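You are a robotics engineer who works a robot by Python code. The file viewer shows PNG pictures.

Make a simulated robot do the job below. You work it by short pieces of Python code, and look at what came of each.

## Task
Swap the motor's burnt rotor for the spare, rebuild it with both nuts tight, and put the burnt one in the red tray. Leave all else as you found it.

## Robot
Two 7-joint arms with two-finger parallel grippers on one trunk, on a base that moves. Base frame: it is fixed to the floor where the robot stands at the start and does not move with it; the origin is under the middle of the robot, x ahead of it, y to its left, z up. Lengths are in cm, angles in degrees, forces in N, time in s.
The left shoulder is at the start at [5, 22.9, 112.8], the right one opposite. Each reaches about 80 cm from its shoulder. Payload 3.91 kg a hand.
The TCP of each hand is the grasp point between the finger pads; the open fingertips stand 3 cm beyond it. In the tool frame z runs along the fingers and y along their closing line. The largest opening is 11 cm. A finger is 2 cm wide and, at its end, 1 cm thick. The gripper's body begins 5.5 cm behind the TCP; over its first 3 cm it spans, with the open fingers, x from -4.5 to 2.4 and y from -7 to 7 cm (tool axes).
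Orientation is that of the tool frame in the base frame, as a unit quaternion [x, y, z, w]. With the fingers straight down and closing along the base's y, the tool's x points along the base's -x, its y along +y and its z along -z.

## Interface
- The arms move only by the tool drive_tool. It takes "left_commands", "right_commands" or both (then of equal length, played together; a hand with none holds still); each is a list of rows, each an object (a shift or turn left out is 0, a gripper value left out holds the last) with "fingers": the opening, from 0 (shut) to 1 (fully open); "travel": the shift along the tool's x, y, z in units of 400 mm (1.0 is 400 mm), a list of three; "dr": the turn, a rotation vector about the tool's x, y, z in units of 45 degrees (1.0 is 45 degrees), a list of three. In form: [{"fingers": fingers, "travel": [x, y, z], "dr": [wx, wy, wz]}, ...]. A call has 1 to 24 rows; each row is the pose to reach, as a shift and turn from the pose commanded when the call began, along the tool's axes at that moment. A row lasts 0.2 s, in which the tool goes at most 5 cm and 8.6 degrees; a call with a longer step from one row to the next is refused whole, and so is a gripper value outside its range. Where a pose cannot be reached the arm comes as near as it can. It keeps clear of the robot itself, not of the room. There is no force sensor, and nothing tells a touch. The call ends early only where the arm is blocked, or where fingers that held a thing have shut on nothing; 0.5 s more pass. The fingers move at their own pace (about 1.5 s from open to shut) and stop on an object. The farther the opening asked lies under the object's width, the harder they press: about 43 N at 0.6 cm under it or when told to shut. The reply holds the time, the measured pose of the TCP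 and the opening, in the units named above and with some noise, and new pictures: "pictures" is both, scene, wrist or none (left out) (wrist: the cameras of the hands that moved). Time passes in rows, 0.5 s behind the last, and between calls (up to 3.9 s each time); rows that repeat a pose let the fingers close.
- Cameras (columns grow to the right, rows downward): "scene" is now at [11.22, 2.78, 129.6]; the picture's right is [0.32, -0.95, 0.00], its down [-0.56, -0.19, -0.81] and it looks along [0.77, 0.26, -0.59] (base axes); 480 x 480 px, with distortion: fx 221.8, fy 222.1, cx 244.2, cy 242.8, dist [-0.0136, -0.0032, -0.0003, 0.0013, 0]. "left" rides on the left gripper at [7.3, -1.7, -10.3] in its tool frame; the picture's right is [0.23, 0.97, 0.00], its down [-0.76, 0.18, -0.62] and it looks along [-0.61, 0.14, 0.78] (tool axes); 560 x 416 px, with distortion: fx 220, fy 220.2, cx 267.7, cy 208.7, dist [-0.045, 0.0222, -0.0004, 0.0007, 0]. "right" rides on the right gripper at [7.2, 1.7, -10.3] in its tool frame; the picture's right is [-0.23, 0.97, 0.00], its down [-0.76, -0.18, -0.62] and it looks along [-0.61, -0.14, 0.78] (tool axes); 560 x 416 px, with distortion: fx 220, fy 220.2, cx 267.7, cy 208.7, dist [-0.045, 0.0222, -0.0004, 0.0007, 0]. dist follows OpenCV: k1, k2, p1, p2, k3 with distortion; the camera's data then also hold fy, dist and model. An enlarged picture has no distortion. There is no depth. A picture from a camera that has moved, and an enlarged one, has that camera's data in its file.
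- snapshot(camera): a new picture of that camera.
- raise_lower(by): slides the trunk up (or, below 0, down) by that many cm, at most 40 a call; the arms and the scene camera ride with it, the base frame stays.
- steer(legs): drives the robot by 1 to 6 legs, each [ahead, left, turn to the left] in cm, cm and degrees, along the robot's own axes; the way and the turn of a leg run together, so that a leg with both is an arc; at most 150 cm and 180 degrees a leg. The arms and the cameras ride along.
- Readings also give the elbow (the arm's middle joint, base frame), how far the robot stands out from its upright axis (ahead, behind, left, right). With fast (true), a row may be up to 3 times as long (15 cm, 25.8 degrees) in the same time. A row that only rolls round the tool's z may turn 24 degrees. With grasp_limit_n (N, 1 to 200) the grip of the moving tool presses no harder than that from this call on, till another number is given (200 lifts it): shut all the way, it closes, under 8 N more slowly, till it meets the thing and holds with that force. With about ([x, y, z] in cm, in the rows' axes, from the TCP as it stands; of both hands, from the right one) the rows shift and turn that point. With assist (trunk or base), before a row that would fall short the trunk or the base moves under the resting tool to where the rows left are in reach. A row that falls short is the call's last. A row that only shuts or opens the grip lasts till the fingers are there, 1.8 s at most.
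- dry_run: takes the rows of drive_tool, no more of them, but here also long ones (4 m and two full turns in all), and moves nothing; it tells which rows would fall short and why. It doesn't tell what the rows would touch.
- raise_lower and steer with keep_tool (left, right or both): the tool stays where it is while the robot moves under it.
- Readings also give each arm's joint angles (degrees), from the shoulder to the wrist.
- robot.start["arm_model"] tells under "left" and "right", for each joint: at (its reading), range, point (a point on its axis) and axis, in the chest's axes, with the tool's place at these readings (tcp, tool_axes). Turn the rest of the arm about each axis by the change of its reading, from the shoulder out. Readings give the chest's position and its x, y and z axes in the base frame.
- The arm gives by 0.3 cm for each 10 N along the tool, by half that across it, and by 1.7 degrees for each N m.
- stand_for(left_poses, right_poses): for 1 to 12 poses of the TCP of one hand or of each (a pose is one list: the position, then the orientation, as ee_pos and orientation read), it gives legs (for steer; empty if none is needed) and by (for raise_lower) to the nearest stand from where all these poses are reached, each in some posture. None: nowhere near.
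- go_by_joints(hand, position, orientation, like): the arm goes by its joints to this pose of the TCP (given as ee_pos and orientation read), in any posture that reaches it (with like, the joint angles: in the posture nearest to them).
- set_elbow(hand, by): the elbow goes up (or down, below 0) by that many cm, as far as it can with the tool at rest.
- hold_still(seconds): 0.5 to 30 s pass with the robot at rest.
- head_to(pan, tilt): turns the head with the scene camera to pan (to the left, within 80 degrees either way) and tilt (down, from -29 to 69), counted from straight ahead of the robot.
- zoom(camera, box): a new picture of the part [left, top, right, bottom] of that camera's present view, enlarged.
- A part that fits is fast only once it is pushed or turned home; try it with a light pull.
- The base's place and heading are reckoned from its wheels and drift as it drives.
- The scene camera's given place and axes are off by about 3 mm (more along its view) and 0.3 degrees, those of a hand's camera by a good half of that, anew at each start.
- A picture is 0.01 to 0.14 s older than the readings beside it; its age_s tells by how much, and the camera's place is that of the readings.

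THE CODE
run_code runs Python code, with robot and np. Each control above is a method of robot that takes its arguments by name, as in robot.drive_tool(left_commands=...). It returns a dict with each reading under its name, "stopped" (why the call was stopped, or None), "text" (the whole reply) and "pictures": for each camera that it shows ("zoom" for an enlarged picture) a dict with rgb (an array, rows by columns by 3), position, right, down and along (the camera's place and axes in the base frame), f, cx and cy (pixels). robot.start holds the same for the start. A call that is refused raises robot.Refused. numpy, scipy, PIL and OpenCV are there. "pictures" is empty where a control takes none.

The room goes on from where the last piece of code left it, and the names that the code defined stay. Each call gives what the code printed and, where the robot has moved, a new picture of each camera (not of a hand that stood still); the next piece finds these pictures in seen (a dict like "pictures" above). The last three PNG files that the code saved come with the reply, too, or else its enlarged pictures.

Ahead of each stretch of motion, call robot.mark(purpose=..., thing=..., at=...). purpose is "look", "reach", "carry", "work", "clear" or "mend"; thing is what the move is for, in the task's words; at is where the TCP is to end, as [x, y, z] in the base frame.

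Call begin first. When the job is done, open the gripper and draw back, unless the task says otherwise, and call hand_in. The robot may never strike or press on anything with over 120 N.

Request:
begin()

```text
The code runs in /workdir/runs/start0.
time_s: 0.0
left_ee_pos: [35.29, 30.8, 99.66]
left_orientation: [0.0, 1.0, 0.001, -0.001]
left_opening: 11.02
left_joint angles: [-25.9, 117.1, 27.7, 124.7, -70.2, 75.8, -135.4]
left_elbow: [12.97, 50.27, 125.32]
right_ee_pos: [41.52, -3.09, 105.62]
right_orientation: [0.0, 1.0, 0.0, 0.0]
right_opening: 11.02
right_joint angles: [95.9, 18.8, -75.3, 97.3, -82.0, 105.6, -99.6]
right_elbow: [34.81, -31.17, 116.27]
trunk travel left (down, up): [-34.8, 15.5]
robot x, y, heading: [-0.05, -0.2, 0.1]
stands out: [46.0, 29.5, 57.4, 37.1]
chest position: [0.04, -0.07, 112.8]
chest axes: [[1.0, 0.0, 0.0], [0.0, 1.0, 0.0], [0.0, 0.0, 1.0]]
head pan, tilt: [18.5, 36.1]
at 0 s; pictures: scene, right, left
```

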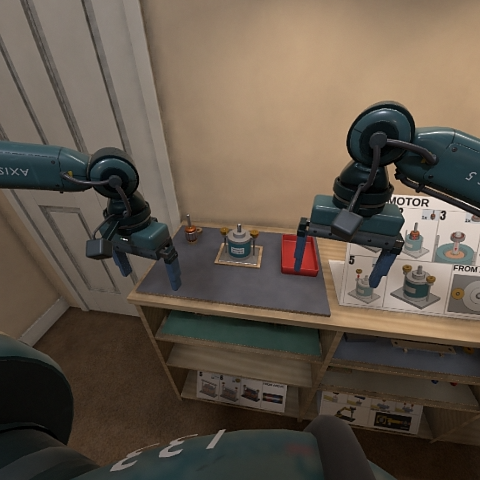

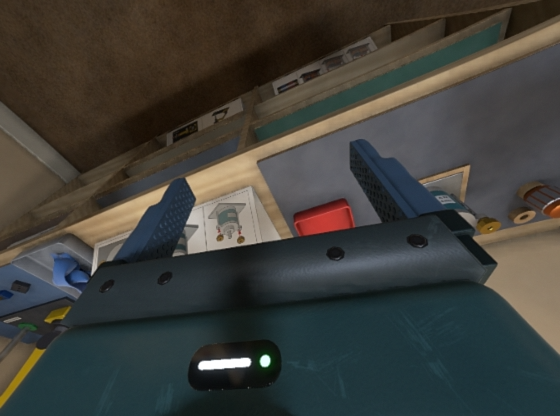

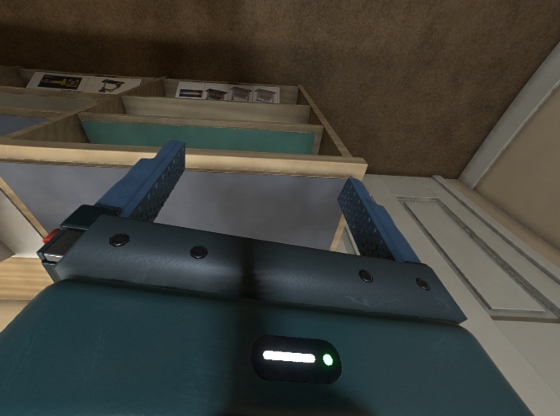

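```python
from PIL import Image
import json
print(robot.start.keys())
print(robot.start['arm_model'])
def sv(p,name):
    Image.fromarray(np.asarray(p['rgb']).astype(np.uint8)).save(name)
def zm(cam,box,name):
    r=robot.zoom(camera=cam,box=box)
    p=r['pictures']['zoom']; sv(p,name); return p
z1=zm('scene',[170,195,270,295],'z1.png')
z2=zm('scene',[330,180,480,330],'z2.png')
z3=zm('scene',[150,170,350,370],'z3.png')
print({k:v for k,v in z1.items() if k!='rgb'}, z1['rgb'].shape)
```

```text
dict_keys(['stopped', 'text', 'time_s', 'left_ee_pos', 'left_orientation', 'left_opening', 'left_joint angles', 'left_elbow', 'right_ee_pos', 'right_orientation', 'right_opening', 'right_joint angles', 'right_elbow', 'trunk travel left (down, up)', 'robot x, y, heading', 'stands out', 'chest position', 'chest axes', 'head pan, tilt', 'pictures', 'arm_model'])
{'left': {'at': [-25.86, 117.14, 27.65, 124.73, -70.16, 75.76, -135.35], 'range': [[-66.0, 170.0], [-23.0, 147.0], [-147.0, 147.0], [2.0, 144.0], [-164.0, 164.0], [-115.0, 115.0], [-172.0, 172.0]], 'point': [[5.0, 16.46, 0.0], [5.0, 22.9, 0.0], [6.85, 31.18, 3.82], [13.12, 50.06, 12.7], [21.18, 44.75, 10.99], [35.25, 30.85, 5.98], [35.26, 30.85, 0.48]], 'axis': [[0.0, -1.0, 0.0], [0.8999, 0.0, -0.4362], [-0.199, -0.8899, -0.4105], [0.0739, 0.4041, -0.9117], [-0.6897, 0.681, 0.2459], [0.7026, 0.7116, 0.0001], [-0.0001, 0.0, 1.0]], 'slides': [False, False, False, False, False, False, False], 'tcp': [35.26, 30.85, -13.02], 'tool_axes': [[-1.0, -0.0001, -0.0001], [-0.0001, 1.0, 0.0], [0.0001, 0.0, -1.0]]}, 'right': {'at': [95.92, 18.82, -75.35, 97.34, -82.05, 105.61, -99.63], 'range': [[-66.0, 170.0], [-23.0, 147.0], [-147.0, 147.0], [2.0, 144.0], [-164.0, 164.0], [-115.0, 115.0], [-172.0, 172.0]], 'point': [[5.0, -16.46, 0.0], [5.0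, -22.9, 0.0], [13.76, -25.9, 0.91], [34.76, -31.07, 3.59], [38.25, -22.36, 6.44], [41.55, -2.99, 11.93], [41.55, -2.99, 6.43]], 'axis': [[0.0, -1.0, 0.0], [0.1031, 0.0, -0.9947], [0.9415, -0.3226, 0.0975], [-0.1809, -0.2394, 0.9539], [0.1617, 0.9495, 0.269], [-0.9858, 0.1679, 0.0002], [-0.0002, 0.0, -1.0]], 'slides': [False, False, False, False, False, False, False], 'tcp': [41.54, -2.99, -7.07], 'tool_axes': [[-1.0, 0.0005, 0.0002], [0.0005, 1.0, 0.0], [-0.0002, 0.0, -1.0]]}}
{'position': array([ 11.22,   2.78, 129.6 ]), 'right': array([ 0.318 , -0.9481,  0.    ]), 'down': array([-0.5592, -0.1876, -0.8075]), 'along': array([ 0.7656,  0.2568, -0.5899]), 'f': 1061.8, 'cx': 356.5, 'cy': 229.2, 'age_s': 0.034} (480, 480, 3)
at 0 s; pictures: z1.png, z2.png, z3.png
```

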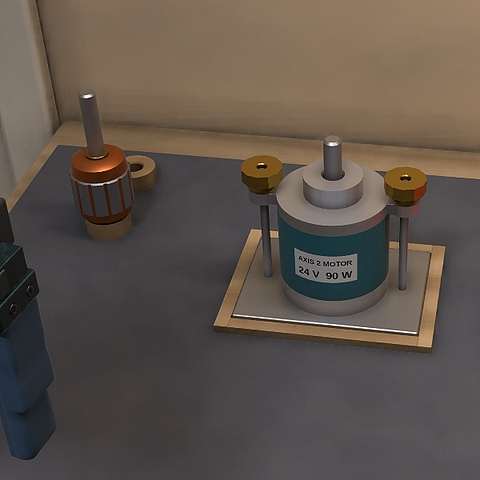

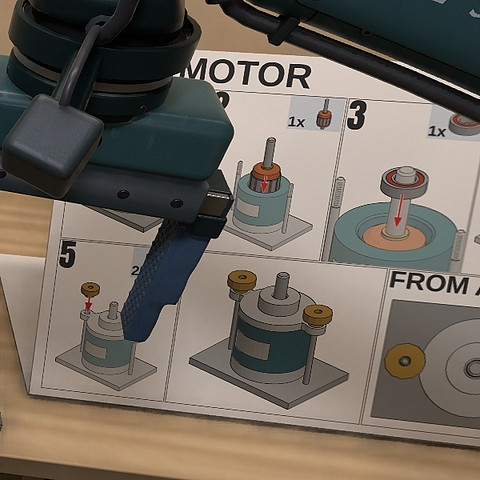

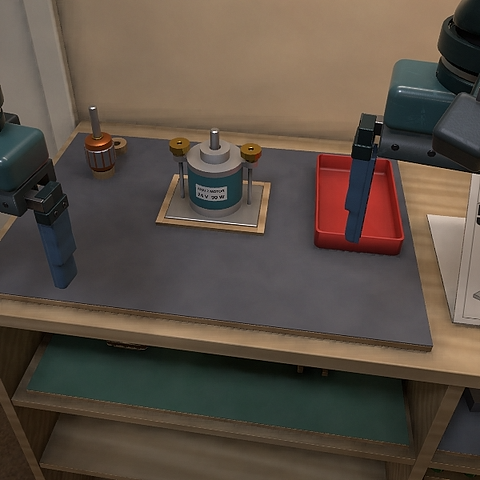

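```python
S0=robot.start['pictures']['scene']
za=zm('scene',[215,212,275,272],'za.png')
zb=zm('scene',[175,205,220,250],'zb.png')
robot.mark(purpose="look",thing="instruction sheet",at=[41.5,-3.1,105.6])
r=robot.head_to(pan=-22,tilt=38)
print(r['text'])
S1=r['pictures']['scene']
z1=zm('scene',[140,130,380,370],'z1.png')
```

```text
time_s: 1.5
left_ee_pos: [35.29, 30.81, 99.66]
left_orientation: [0.0, 1.0, 0.001, -0.001]
left_opening: 11.02
left_joint angles: [-25.9, 117.1, 27.7, 124.7, -70.2, 75.8, -135.4]
left_elbow: [12.97, 50.27, 125.32]
right_ee_pos: [41.52, -3.09, 105.62]
right_orientation: [0.0, 1.0, 0.0, 0.0]
right_opening: 11.02
right_joint angles: [95.9, 18.8, -75.3, 97.3, -82.0, 105.6, -99.6]
right_elbow: [34.81, -31.17, 116.27]
trunk travel left (down, up): [-34.8, 15.5]
robot x, y, heading: [-0.05, -0.2, 0.1]
stands out: [46.0, 29.5, 57.4, 37.1]
chest position: [0.04, -0.07, 112.8]
chest axes: [[1.0, 0.0, 0.0], [0.0, 1.0, 0.0], [0.0, 0.0, 1.0]]
head pan, tilt: [-22.1, 38.0]
at 1 s; pictures: scene, za.png, zb.png, z1.png
```

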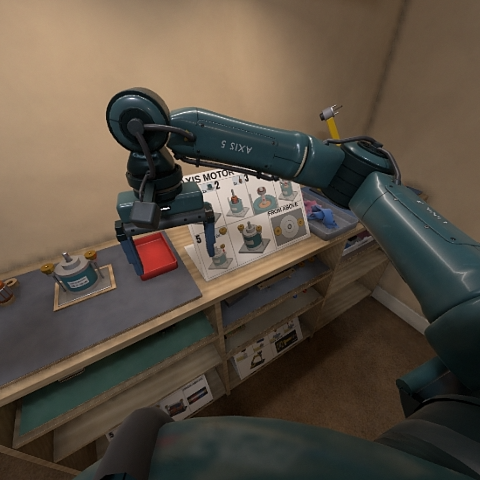

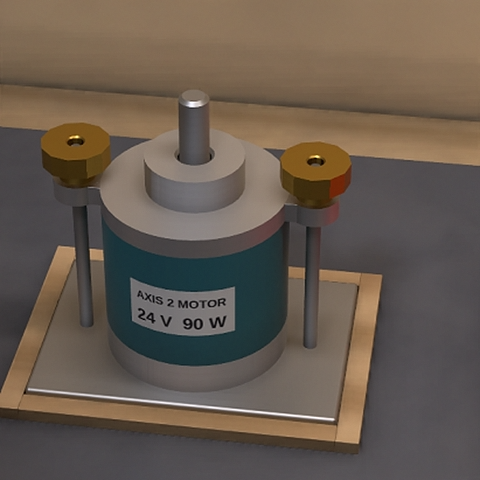

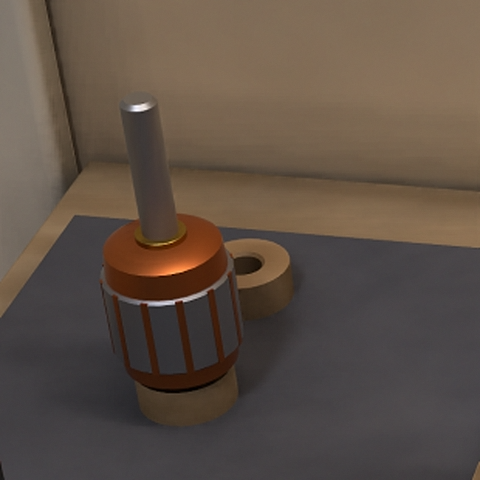

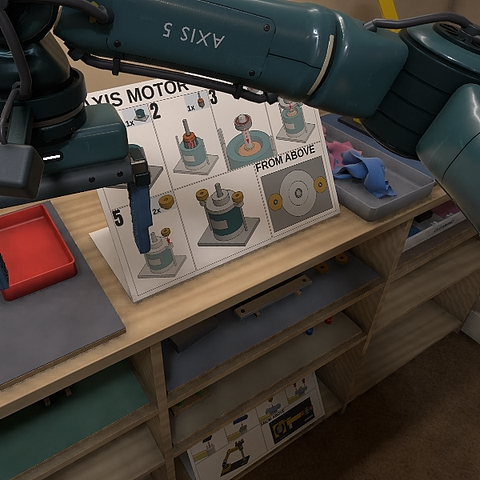

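```python
z1=zm('scene',[195,165,260,230],'z1.png')
z2=zm('scene',[240,160,315,235],'z2.png')
z3=zm('scene',[190,190,315,290],'z3.png')
zc=zm('scene',[35,235,120,320],'zc.png')
import os
for n in ['z1.png','z2.png','z3.png']:
    im=Image.open(n).copy(); im.save(n)
```

```text
at 1 s; pictures: z1.png, z2.png, z3.png
```

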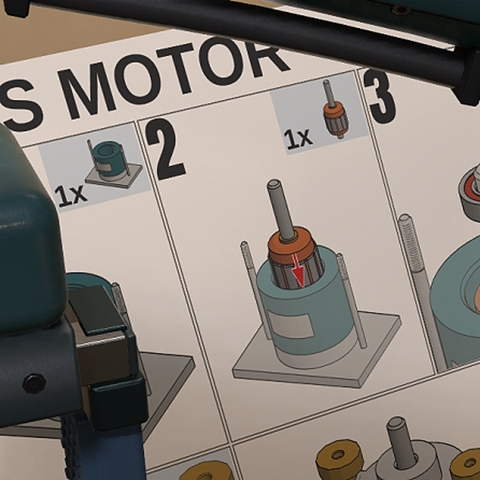

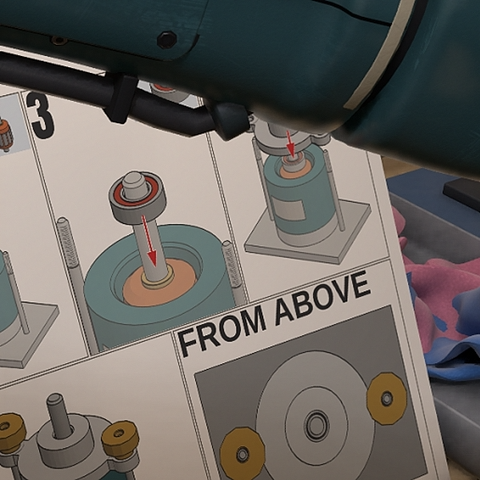

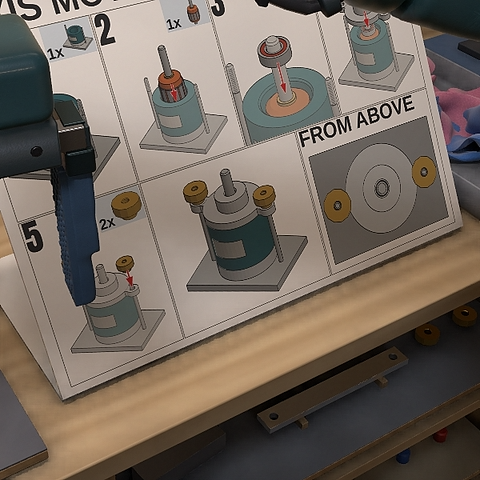

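```python
import cv2
from scipy.spatial.transform import Rotation as Rot
from scipy.optimize import least_squares
print({k:v for k,v in S1.items() if k!='rgb'})
print({k:v for k,v in robot.start['pictures']['right'].items() if k!='rgb'})
def KD(p):
    K=np.array([[p['f'],0,p['cx']],[0,p.get('fy',p['f']),p['cy']],[0,0,1.]])
    D=np.array(p.get('dist',[0,0,0,0,0]),float)
    return K,D
def camR(p):
    R=np.array([p['right'],p['down'],p['along']],float)
    U,_,Vt=np.linalg.svd(R); return U@Vt
def ray(p,u,v):
    K,D=KD(p)
    x,y=cv2.undistortPoints(np.array([[[u,v]]],float),K,D)[0,0]
    d=camR(p).T@np.array([x,y,1.]); return np.array(p['position'],float),d/np.linalg.norm(d)
def proj(p,X):
    K,D=KD(p); X=np.atleast_2d(np.array(X,float))
    Xc=(X-np.array(p['position']))@camR(p).T
    uv,_=cv2.projectPoints(Xc.reshape(-1,1,3),np.zeros(3),np.zeros(3),K,D)
    return uv.reshape(-1,2)
def tri(*obs):
    A=np.zeros((3,3));b=np.zeros(3);rs=[]
    for p,u,v in obs:
        o,d=ray(p,u,v);M=np.eye(3)-np.outer(d,d);A+=M;b+=M@o;rs.append((o,M))
    X=np.linalg.solve(A,b)
    return X.round(2),[round(float(np.linalg.norm(M@(X-o))),2) for o,M in rs]
def atz(p,u,v,z):
    o,d=ray(p,u,v); return (o+d*(z-o[2])/d[2]).round(2)
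zr=zm('right',[410,130,560,280],'zr.png')
zr2=zm('right',[240,130,380,270],'zr2.png')
sv(zc,'zc.png')
print(zr['rgb'].shape)
```

```text
{'position': array([ 10.93,  -3.25, 129.32]), 'right': array([-0.3757, -0.9267,  0.    ]), 'down': array([-0.5704,  0.2313, -0.7881]), 'along': array([ 0.7304, -0.2961, -0.6155]), 'f': 221.8, 'cx': 244.2, 'cy': 242.8, 'fy': 222.1, 'dist': array([-0.0136, -0.0032, -0.0003,  0.0013,  0.    ]), 'model': 'radial', 'age_s': 0.042}
{'position': array([ 34.25,  -1.17, 116.07]), 'right': array([0.2265, 0.974 , 0.0023]), 'down': array([ 0.7619, -0.1786,  0.6226]), 'along': array([ 0.6068, -0.1393, -0.7825]), 'f': 220.0, 'cx': 267.7, 'cy': 208.7, 'fy': 220.2, 'dist': array([-0.045 ,  0.0222, -0.0004,  0.0007,  0.    ]), 'model': 'radial', 'age_s': 0.036}
(414, 560, 3)
at 1 s; pictures: zr.png, zr2.png, zc.png
```

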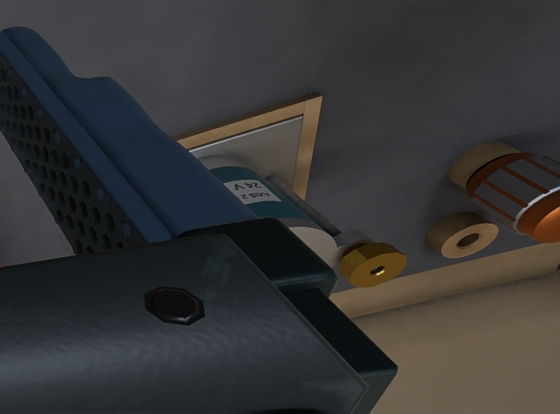

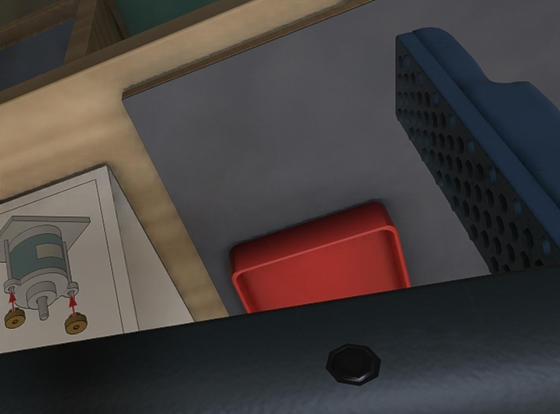

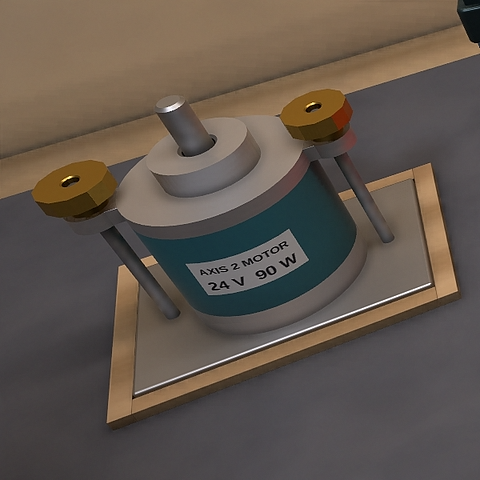

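```python
print('nutL',tri((za,75,141),(zc,70.5,181),(zr,378,270)))
print('nutL2',tri((za,75,141),(zc,70.5,181)))
print('nutR',tri((za,315.5,160),(zc,313,106.5)))
print('shaft',tri((za,194,96),(zc,170,103)))
print('frame FL',tri((zc,107,423),(zr,323,96)))
print('frame FR',tri((za,360,445),(zc,460,292)))
print('frame BR',tri((za,382,274),(zc,430,163)))
print('frame BL',tri((za,58,246),(zc,119,266)))
print('stand',tri((zb,244,262),(zr,469,240)))
```

```text
nutL (array([64.5 , 27.11, 92.02]), [0.12, 0.13, 0.04])
nutL2 (array([66.76, 28.25, 90.45]), [0.06, 0.06])
nutR (array([68.42, 18.54, 90.52]), [0.06, 0.06])
shaft (array([67.56, 23.36, 93.03]), [0.09, 0.09])
frame FL (array([58.49, 28.48, 82.9 ]), [0.1, 0.1])
frame FR (array([63.18, 14.86, 80.75]), [0.08, 0.08])
frame BR (array([74.19, 16.84, 81.06]), [0.09, 0.09])
frame BL (array([71.82, 31.77, 80.85]), [0.05, 0.05])
stand (array([73.25, 42.29, 83.64]), [0.08, 0.08])
at 1 s; pictures: none, as the robot has not moved
```

```python
print('mat FR corner', tri((S0,330.5,314),(zr2,122,99),(S1,202.5,294.5)))
for n,(u,v) in dict(benchFL=(127,297),benchF2=(330,325),benchF3=(479,341),matFL=(136,291),matBL=(182,226),benchBL=(183,221),trayFL=(281,272),trayFR=(318,276),trayBL=(282,236)).items():
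    print(n,atz(S0,u,v,82.0))
print('floor corner',atz(S0,70,308,0),atz(S0,20,350,0),atz(S0,181,400,0))
zf=zm('scene',[105,205,175,285],'zf.png')
zg=zm('scene',[180,195,250,265],'zg.png')
D=[0,1,0,0]
print(robot.stand_for(left_poses=[[64.5,27.1,94]+D,[68,42,93]+D,[68,42,104]+D,[65.3,22.5,108]+D],right_poses=[[66.1,17.9,94]+D,[65.3,22.5,108]+D,[68,6,90]+D]))
```

```text
mat FR corner (array([50.65, -6.99, 82.04]), [0.26, 0.19, 0.3])
benchFL [38.93 45.98 82.  ]
benchF2 [47.66 -6.88 82.  ]
benchF3 [ 53.88 -39.71  82.  ]
matFL [41.5  45.11 82.  ]
matBL [75.92 51.17 82.  ]
benchBL [79.53 52.89 82.  ]
trayFL [62.15  7.9  82.  ]
trayFR [63.98 -3.04 82.  ]
trayBL [81.71 11.29 82.  ]
floor corner [ 65.13 152.11   0.  ] [ 31.78 153.23   0.  ] [41.6  46.77  0.  ]
{'stopped': None, 'text': 'legs: [[15.0, 7.5, 0.0], [0.0, 0.0, 15.0]]\nby: 0.0', 'legs': [[15.0, 7.5, 0.0], [0.0, 0.0, 15.0]], 'by': 0.0, 'pictures': {}}
at 1 s; pictures: scene, zf.png, zg.png
```

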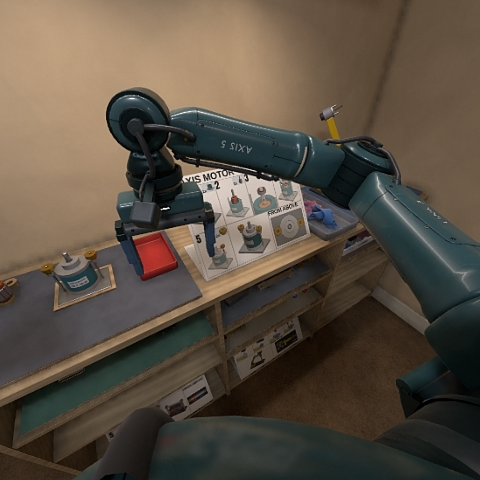

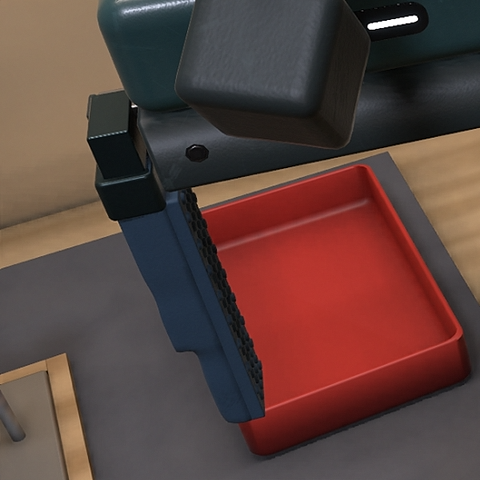

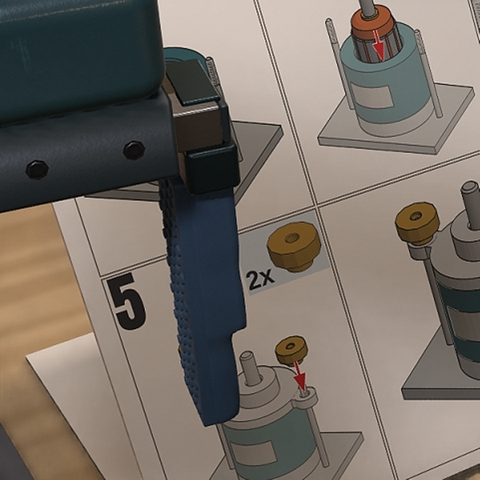

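```python
L0=robot.start['pictures']['left']
im=(255*(L0['rgb']/255.)**0.45).astype(np.uint8).copy()
for x in (20,25,30,35):
    for y in (-20,0,20):
        for z,c in ((0,(255,0,0)),(25,(0,255,0))):
            u,v=proj(L0,[x,y,z])[0]
            cv2.circle(im,(int(u),int(v)),2,c,-1)
        print(x,y,proj(L0,[[x,y,0],[x,y,25]]).round(0).tolist())
Image.fromarray(im).resize((1120,832)).save('a.png')
AM=robot.start['arm_model']
def fk(hand,q,allpts=False):
    m=AM[hand]; R=np.eye(3); t=np.zeros(3); pts=[]
    for i in range(7):
        a=np.array(m['axis'][i]);a/=np.linalg.norm(a);p=np.array(m['point'][i])
        pts.append(R@p+t)
        Ri=Rot.from_rotvec(a*np.radians(q[i]-m['at'][i])).as_matrix()
        t=t+R@(p-Ri@p); R=R@Ri
    P=R@np.array(m['tcp'])+t; T=R@np.array(m['tool_axes']).T
    return (P,T,pts) if allpts else (P,T)
def RD(yaw):  # fingers down, yaw about base z (deg)
    return Rot.from_euler('z',yaw,degrees=True).as_matrix()@np.diag([-1.,1,-1])
def ik(hand,P,T,q0):
    lo,hi=np.array(AM[hand]['range']).T
    def f(q):
        p,t=fk(hand,q)
        return np.r_[p-P,Rot.from_matrix(t@T.T).as_rotvec()*30,(q-q0)[:6]*0.002]
    s=least_squares(f,np.clip(q0,lo+1,hi-1),bounds=(lo,hi))
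    return s.x.round(1),round(float(np.linalg.norm(s.fun[:6])),2)
for h,P in [('left',[57,4.7,-19]),('left',[57,-4.7,-19]),('left',[57,0,-6]),('left',[63,19,-19]),('right',[57,-4.7,-19]),('right',[57,0,-6]),('right',[58,-19,-22])]:
    print(h,P,ik(h,np.array(P),RD(0),np.array(AM[h]['at'])))
print('spare tip',atz(zb,139,102,94.0),'stand bottom',atz(zb,188,395,82.1))
```

```text
20 -20 [[132.0, -36.0], [79.0, -68.0]]
20 0 [[193.0, -15.0], [167.0, -33.0]]
20 20 [[248.0, 3.0], [242.0, -8.0]]
25 -20 [[135.0, -14.0], [88.0, -35.0]]
25 0 [[193.0, 4.0], [168.0, -7.0]]
25 20 [[246.0, 20.0], [239.0, 15.0]]
30 -20 [[137.0, 5.0], [94.0, -7.0]]
30 0 [[192.0, 21.0], [169.0, 17.0]]
30 20 [[243.0, 36.0], [236.0, 36.0]]
35 -20 [[139.0, 23.0], [100.0, 17.0]]
35 0 [[192.0, 37.0], [170.0, 38.0]]
35 20 [[241.0, 51.0], [234.0, 55.0]]
left [57, 4.7, -19] (array([ -66. ,  147. ,   61.2,   95.8,  -71.7,   62.3, -124.7]), 12.21)
left [57, -4.7, -19] (array([ -66. ,  147. ,   64.5,  101.5,  -73.5,   58.1, -117.9]), 18.7)
left [57, 0, -6] (array([ -66. ,  147. ,   78.6,   93. ,  -70.9,   76.8, -121.7]), 14.2)
left [63, 19, -19] (array([ -66. ,  147. ,   52.6,   77.7,  -64.8,   64.9, -145.7]), 8.1)
right [57, -4.7, -19] (array([  87.4,    9.5,  -84.9,   58.9,  -94.7,   92.7, -130.9]), 0.0)
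right [57, 0, -6] (array([ 100.6,   -2.5,  -81. ,   42.6,  -89. ,  103.5, -134. ]), 0.0)
right [58, -19, -22] (array([  83.7,   28.3,  -84.3,   66.4,  -96.2,   90.2, -142.1]), 0.0)
spare tip [66.54 40.92 94.  ] stand bottom [67.3  41.47 82.1 ]
at 1 s; pictures: a.png
```

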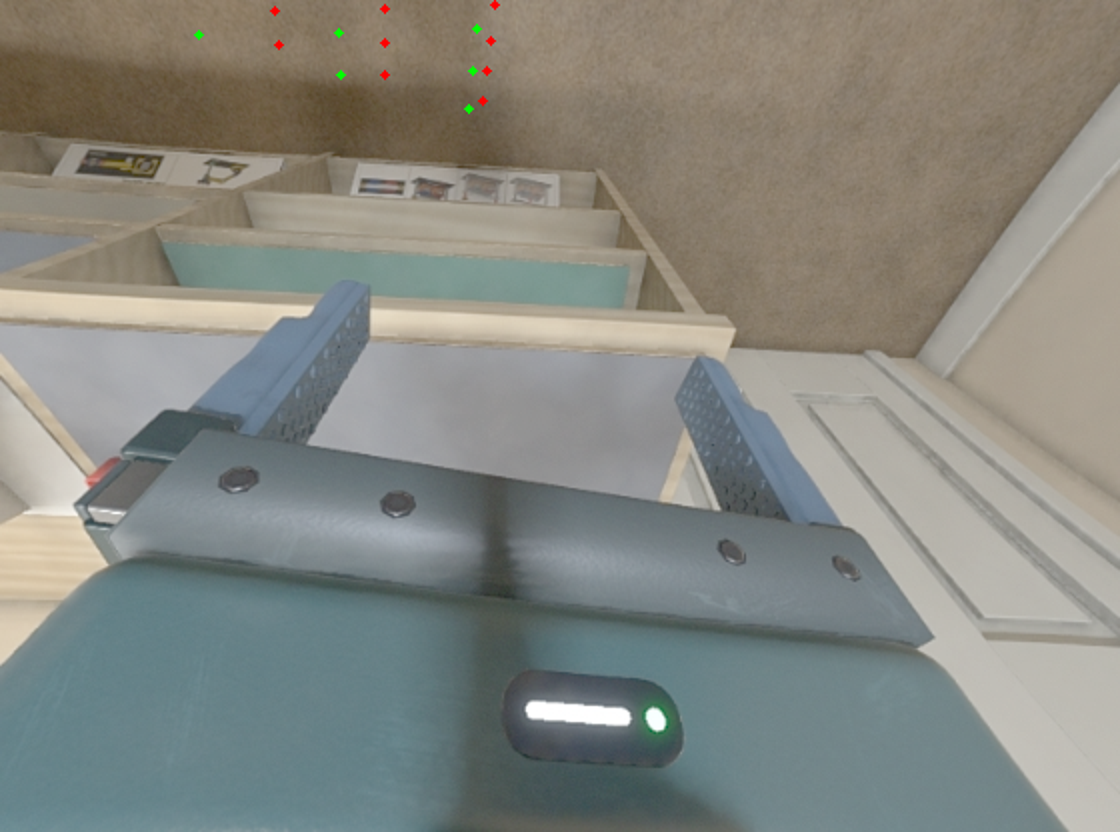

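```python
robot.mark(purpose="reach",thing="motor",at=[53.5,33.5,105.6])
r=robot.steer(legs=[[14.6,28.4,10]])
print(r['text'])
S2=r['pictures']['scene']
def zat(cam,X,half,name=None,base=None):
    p=base or robot.snapshot(camera=cam)['pictures'][cam]
    u,v=proj(p,X)[0]; H,W=p['rgb'].shape[:2]
    hx=half; hy=half*H/W
    u=min(max(u,hx),W-hx); v=min(max(v,hy),H-hy)
    z=robot.zoom(camera=cam,box=[int(round(u-hx)),int(round(v-hy)),int(round(u-hx))+int(2*hx),int(round(v-hy))+int(round(2*hy))])['pictures']['zoom']
    if name: sv(z,name)
    return z
def up(p,name,k=2,pts=None,gamma=1.0):
    im=cv2.resize(np.asarray(p['rgb']).astype(np.uint8),None,fx=k,fy=k,interpolation=cv2.INTER_CUBIC)
    if gamma!=1: im=(255*(im/255.)**gamma).astype(np.uint8)
    if pts is not None:
        for u,v in proj(p,pts):
            if abs(u)<5000 and abs(v)<5000: cv2.circle(im,(int(round((u+.5)*k-.5)),int(round((v+.5)*k-.5))),1,(0,255,0),-1)
    Image.fromarray(im).save(name)
m2=zat('scene',[65.3,22.5,88],40,base=S2); up(m2,'a.png')
s2=zat('scene',[68,41.3,88],40,base=S2); up(s2,'b.png')
```

```text
time_s: 4.4
left_ee_pos: [41.28, 66.21, 99.66]
left_orientation: [-0.086, 0.996, 0.0, 0.001]
left_opening: 11.02
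left_joint angles: [-25.9, 117.1, 27.7, 124.7, -70.2, 75.8, -135.4]
left_elbow: [16.35, 81.19, 125.57]
right_ee_pos: [53.48, 33.85, 105.59]
right_orientation: [-0.086, 0.996, -0.001, 0.0]
right_opening: 11.02
right_joint angles: [95.9, 18.8, -75.4, 97.3, -82.0, 105.6, -99.6]
right_elbow: [51.65, 4.98, 116.49]
trunk travel left (down, up): [-34.8, 15.5]
robot x, y, heading: [12.14, 29.28, 9.9]
stands out: [46.1, 29.5, 57.5, 37.1]
chest position: [12.13, 29.7, 112.8]
chest axes: [[0.985, 0.1724, -0.0003], [-0.1724, 0.985, -0.0008], [0.0002, 0.0008, 1.0]]
head pan, tilt: [-22.1, 38.0]
at 4 s; pictures: scene, right, left, a.png, b.png
```

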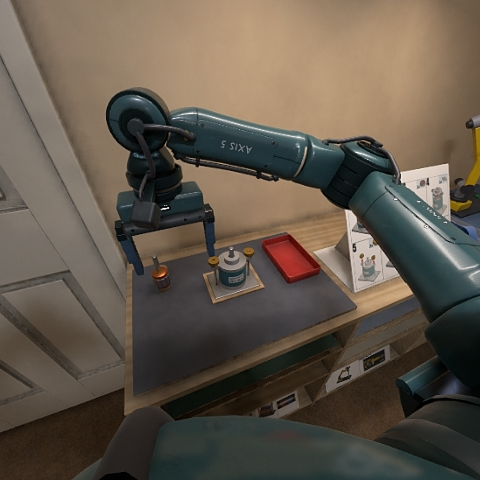

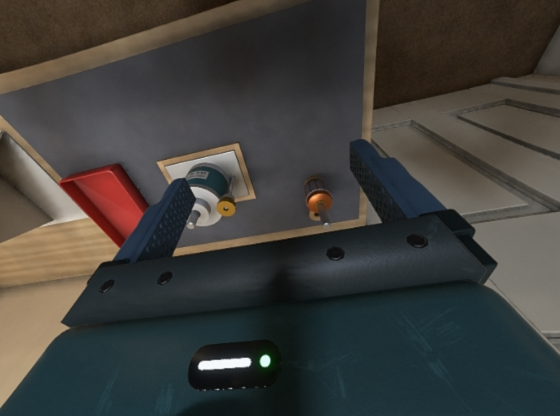

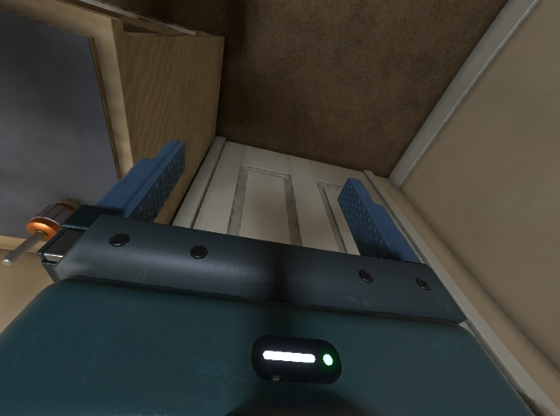

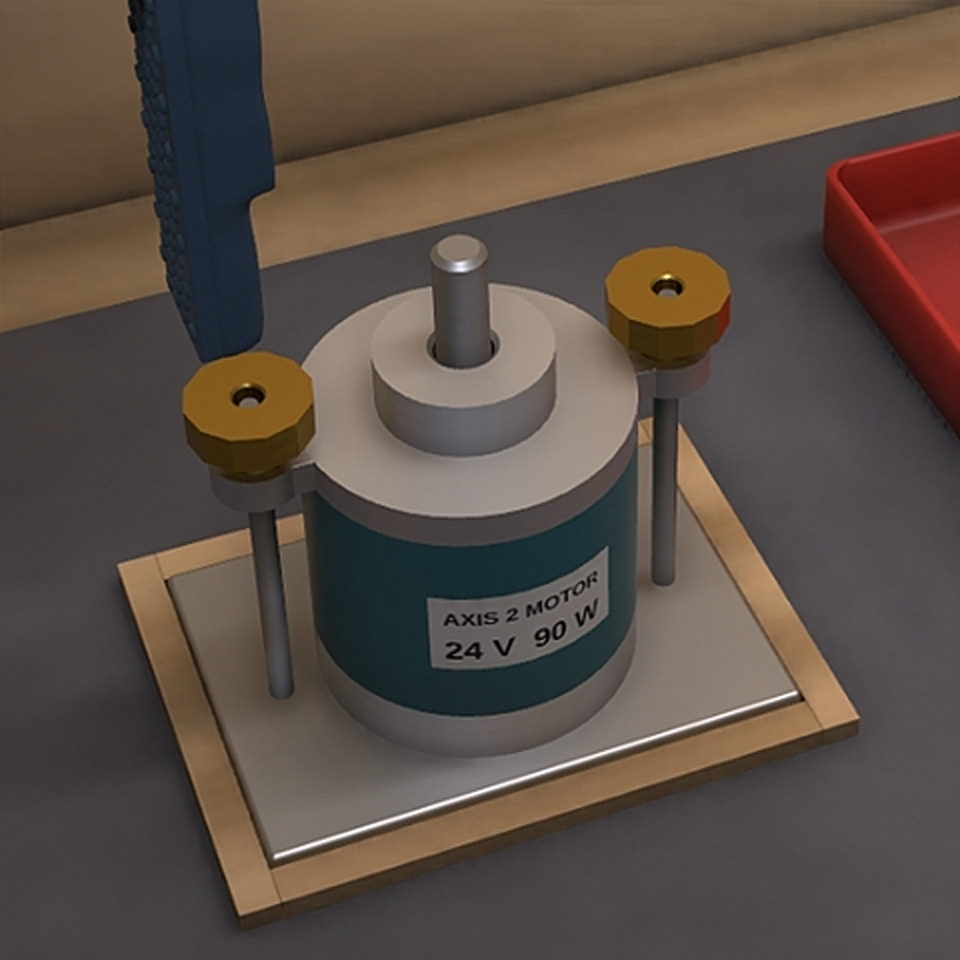

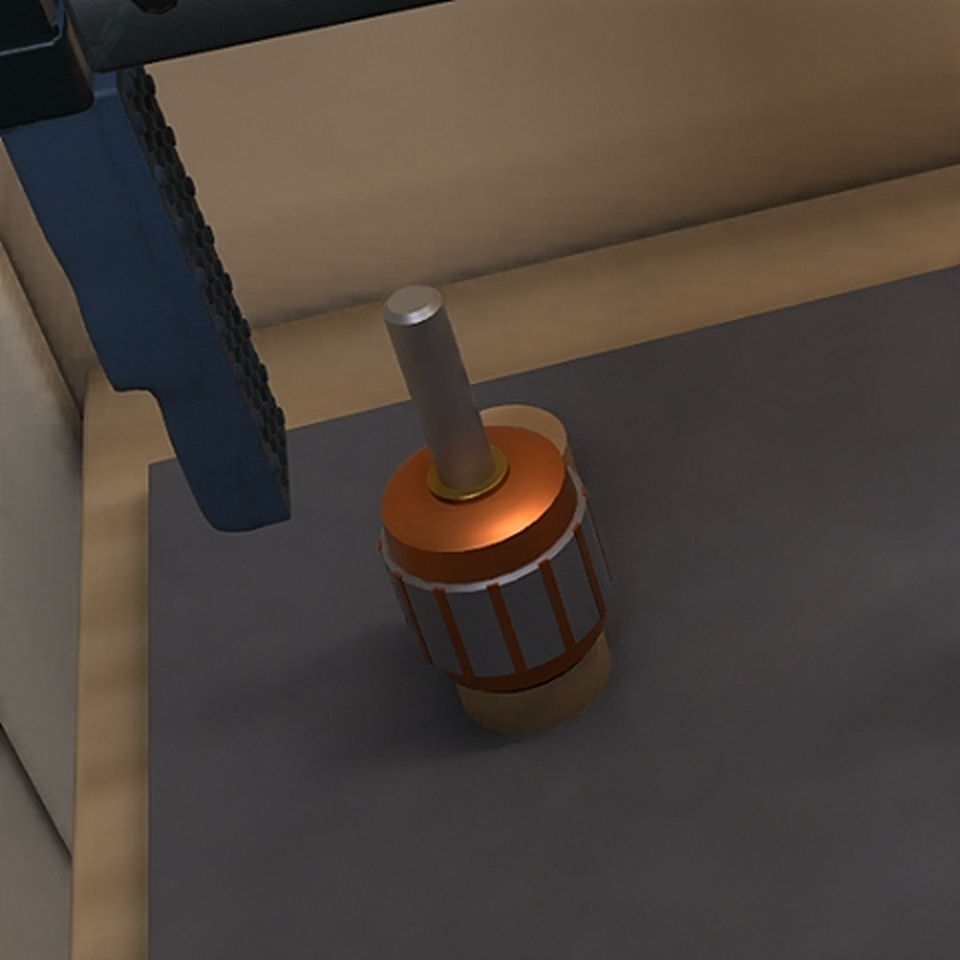

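```python
rm2=zat('right',[65.0,24,89],47); up(rm2,'a.png')
rs2=zat('right',[67.3,41.3,89],47); up(rs2,'b.png')
ls2=zat('left',[67.3,41.3,90],47); up(ls2,'c.png')
last=r
```

```text
at 4 s; pictures: a.png, b.png, c.png
```

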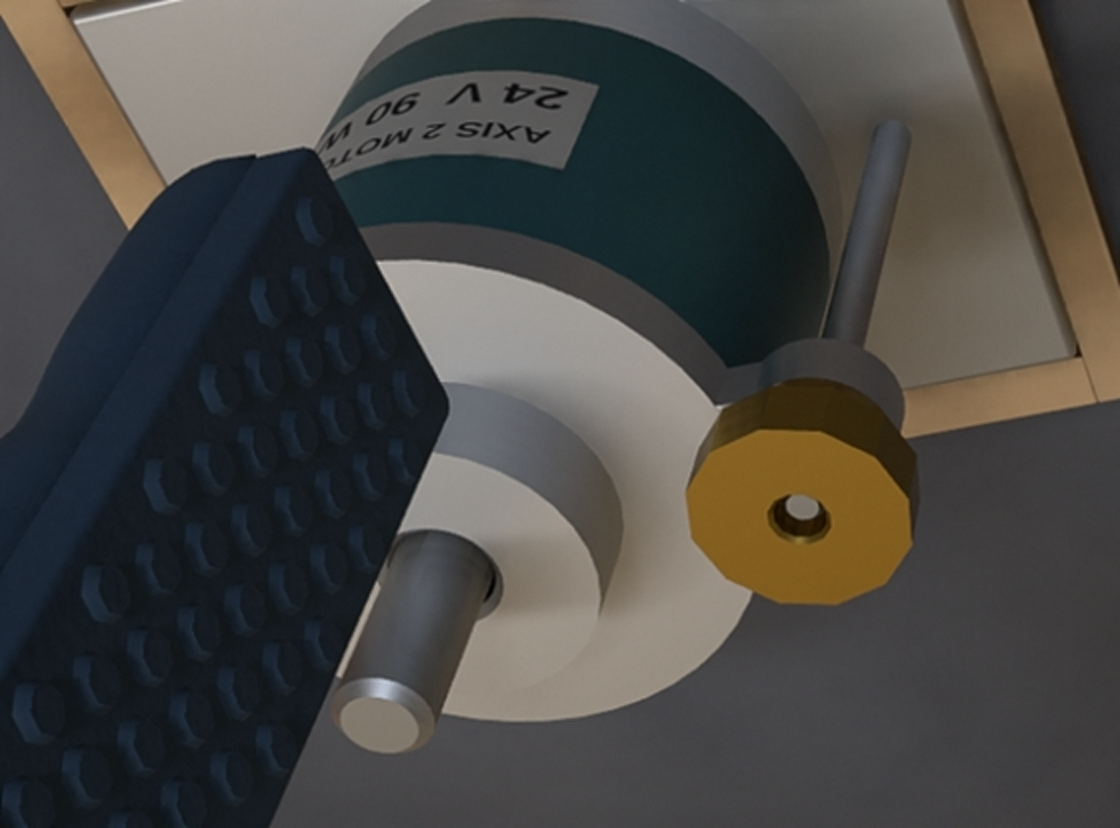

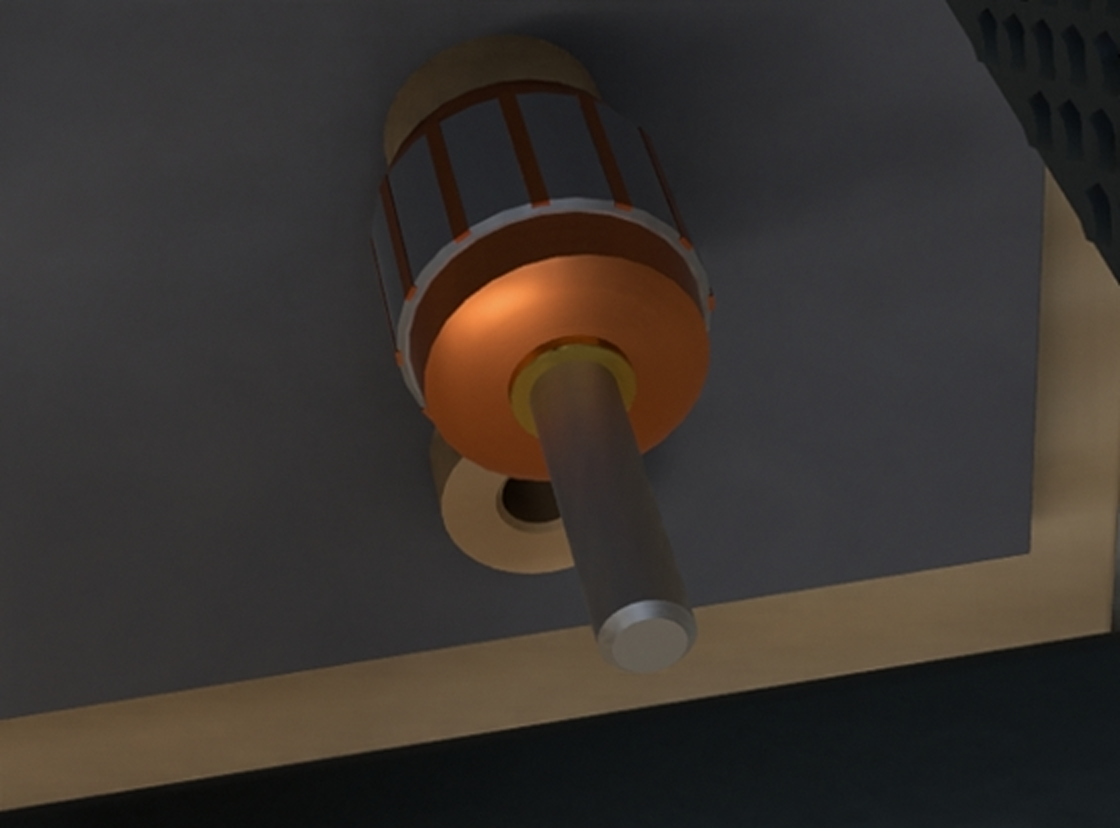

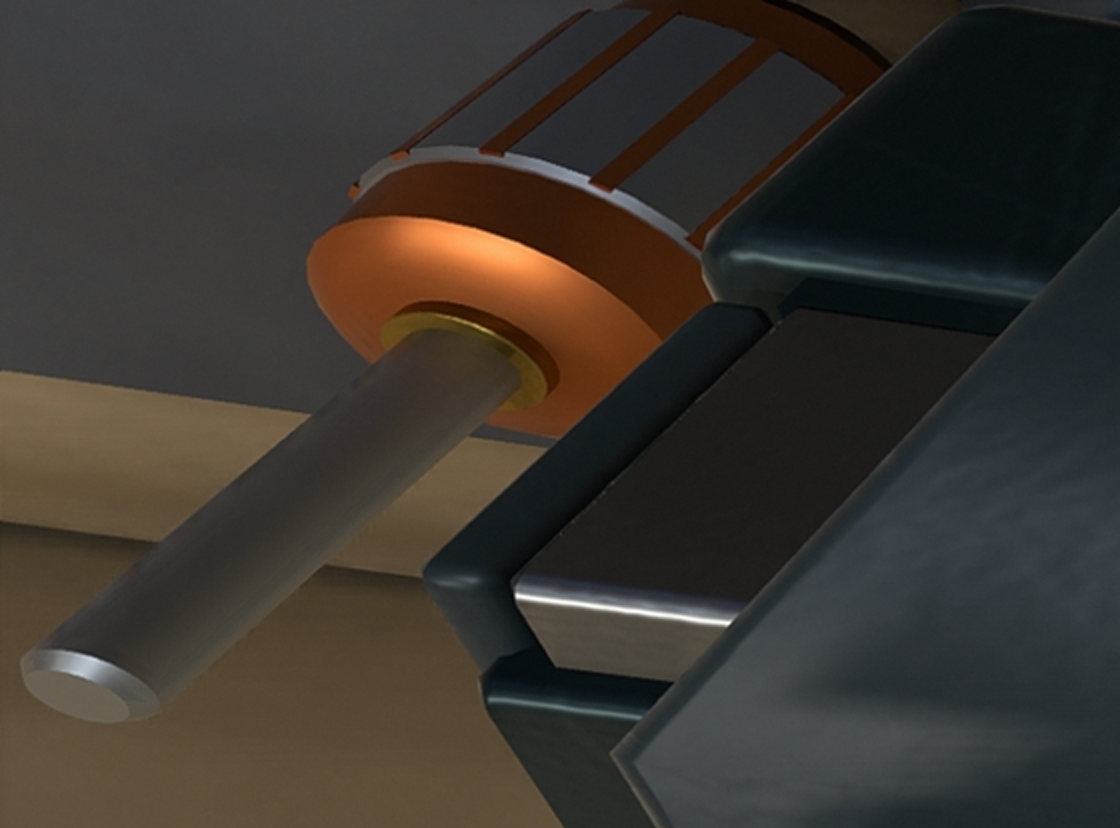

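```python
def h(p,u,v,k=2): return (p,(u+.5)/k-.5,(v+.5)/k-.5)
print('spare tip',tri(h(s2,413,299),h(rs2,649,645),h(ls2,79,696)), tri(h(rs2,649,645),h(ls2,79,696)), tri(h(s2,413,299),(zb,139,100)))
print('nutL',tri(h(m2,248,396),h(rm2,799,517)),tri(h(m2,248,396),h(rm2,799,517),(za,75,141),(zr,378,270)),tri(h(m2,248,396),(za,75,141)))
print('shaft',tri(h(m2,459,248),h(rm2,379,725)),tri(h(m2,459,248),h(rm2,379,725),(za,194,96)),tri(h(m2,459,248),(za,194,96)))
print('nutR',tri(h(m2,667,286),(za,315.5,160)))
print('frame FR',tri(h(m2,860,718),(za,360,445)),'BL',tri(h(m2,118,564),(za,58,246)))
print('plate FR',tri(h(m2,799,694),(za,335,419),h(rm2,75,20)))
# finger tip corners in the right camera, against the nominal ones
Rr=Rot.from_quat(r['right_orientation']).as_matrix(); Pr=np.array(r['right_ee_pos'])
for c in ([1,-5.5,3],[-1,-5.5,3]):
    print(c,proj(rm2,Pr+Rr@np.array(c))*2, proj(m2,Pr+Rr@np.array(c))*2)
print(Rr.T@(np.array(rm2['position'])-Pr))
print('tip corner', Rr.T@(tri(h(rm2,313,148),h(m2,203,364))[0]-Pr))
```

```text
spare tip (array([68.07, 41.68, 93.08]), [0.16, 0.23, 0.15]) (array([67.92, 41.78, 93.14]), [0.16, 0.16]) (array([67.26, 41.33, 93.72]), [0.1, 0.1])
nutL (array([65.  , 27.36, 91.66]), [0.17, 0.17]) (array([64.83, 27.39, 91.81]), [0.18, 0.16, 0.06, 0.09]) (array([64.74, 27.27, 92.  ]), [0.05, 0.05])
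shaft (array([66.  , 22.61, 94.02]), [0.17, 0.17]) (array([65.8 , 22.69, 94.24]), [0.17, 0.19, 0.04]) (array([65.62, 22.61, 94.46]), [0.06, 0.06])
nutR (array([66.41, 17.96, 92.  ]), [0.03, 0.03])
frame FR (array([61.56, 14.44, 82.46]), [0.05, 0.05]) BL (array([69.7 , 30.68, 82.72]), [0.08, 0.08])
plate FR (array([62.49, 15.77, 82.48]), [0.18, 0.09, 0.24])
[1, -5.5, 3] [[315.1151469  156.21505585]] [[200.08073171 383.74051804]]
[-1, -5.5, 3] [[456.49170691 419.07406769]] [[166.42619127 303.153214  ]]
[  7.34318806   1.94679873 -10.40263735]
tip corner [ 1.12179783 -5.45314691  2.65106742]
at 4 s; pictures: none, as the robot has not moved
```

```python
def circ(p,pts,z,k=2):
    X=np.array([ (lambda o,d:o+d*(z-o[2])/d[2])(*ray(*h(p,u,v,k))) for u,v in pts])[:,:2]
    s=least_squares(lambda c:np.hypot(*(X-c[:2]).T)-c[2],np.r_[X.mean(0),1])
    ang=np.degrees(np.arctan2(*(X-s.x[:2]).T[::-1]))
    return s.x.round(3),round(float(np.abs(s.fun).max()),3),ang.round(0)
print('nutL verts',circ(rm2,[(764,429),(824,431),(877,456),(909,497),(913,544),(884,584),(834,604),(773,602),(720,576),(688,534),(687,488),(715,450)],91.8))
print('nutL verts scene',circ(m2,[(183,402),(195,376),(222,357),(255,350),(287,357),(309,376),(315,403-10),(300,420),(273,437),(240,441),(208,435)],92.0))
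print('hub',circ(m2,[(371,350),(400,394),(463,406),(520,391),(556,340),(520,296),(410,297)],91.9))
print('hub hole',circ(m2,[(426,346),(440,364),(463,370),(487,362),(500,343)],91.9))
print('flange',circ(m2,[(318,462),(380,506),(470,517),(560,494),(620,445),(637,395),(560,298),(380,300),(320,342)],90.5))
print('hub r',circ(rm2,[(440,454),(520,478),(580,535),(600,600),(580,655),(520,689)],91.6))
print('flange r',circ(rm2,[(400,260),(560,291),(680,366),(750,598),(660,692),(520,721)],90.2))
f1=zat('right',Pr+Rr@np.array([0,5.9,1.8]),47); up(f1,'a.png',gamma=.6)
f2=zat('scene',Pr+Rr@np.array([0,-5.9,1.8]),40); up(f2,'b.png',gamma=.6,pts=[Pr+Rr@np.array([x,y,z]) for x in (-1,1) for y in (-5.5,-6.5) for z in (3,2,1,0)])
for i in range(4):
    q=robot.snapshot(camera='right'); print(q['pictures']['right']['position'],q['pictures']['right']['along'],q.get('right_ee_pos'))
```

```text
nutL verts (array([64.765, 27.541,  1.38 ]), 0.022, array([-172.,  158.,  130.,  101.,   71.,   39.,    8.,  -24.,  -54.,
        -84., -113., -143.]))
nutL verts scene (array([64.833, 27.239,  1.373]), 0.048, array([  87.,   51.,   18.,  -11.,  -42.,  -75.,  -99., -136., -166.,
        167.,  137.]))
hub (array([65.613, 22.609,  1.968]), 0.039, array([  84.,  130.,  171., -152.,  -98.,  -49.,   26.]))
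hub hole (array([65.587, 22.609,  0.784]), 0.024, array([  81.,  131.,  170., -148.,  -98.]))
flange (array([65.577, 22.604,  3.729]), 0.059, array([ 113.,  143.,  172., -158., -128., -103.,  -44.,   21.,   51.]))
hub r (array([65.579, 22.9  ,  1.961]), 0.036, array([165., 137., 107.,  76.,  46.,  16.]))
flange r (array([65.577, 22.897,  3.725]), 0.012, array([178., 149., 123.,  63.,  28.,  -4.]))
[ 45.91  34.53 115.99] [ 0.6201 -0.036  -0.7837] None
[ 45.91  34.53 115.99] [ 0.6201 -0.036  -0.7837] None
[ 45.91  34.53 115.99] [ 0.6201 -0.036  -0.7837] None
[ 45.91  34.53 115.99] [ 0.6201 -0.036  -0.7837] None
at 4 s; pictures: a.png, b.png
```

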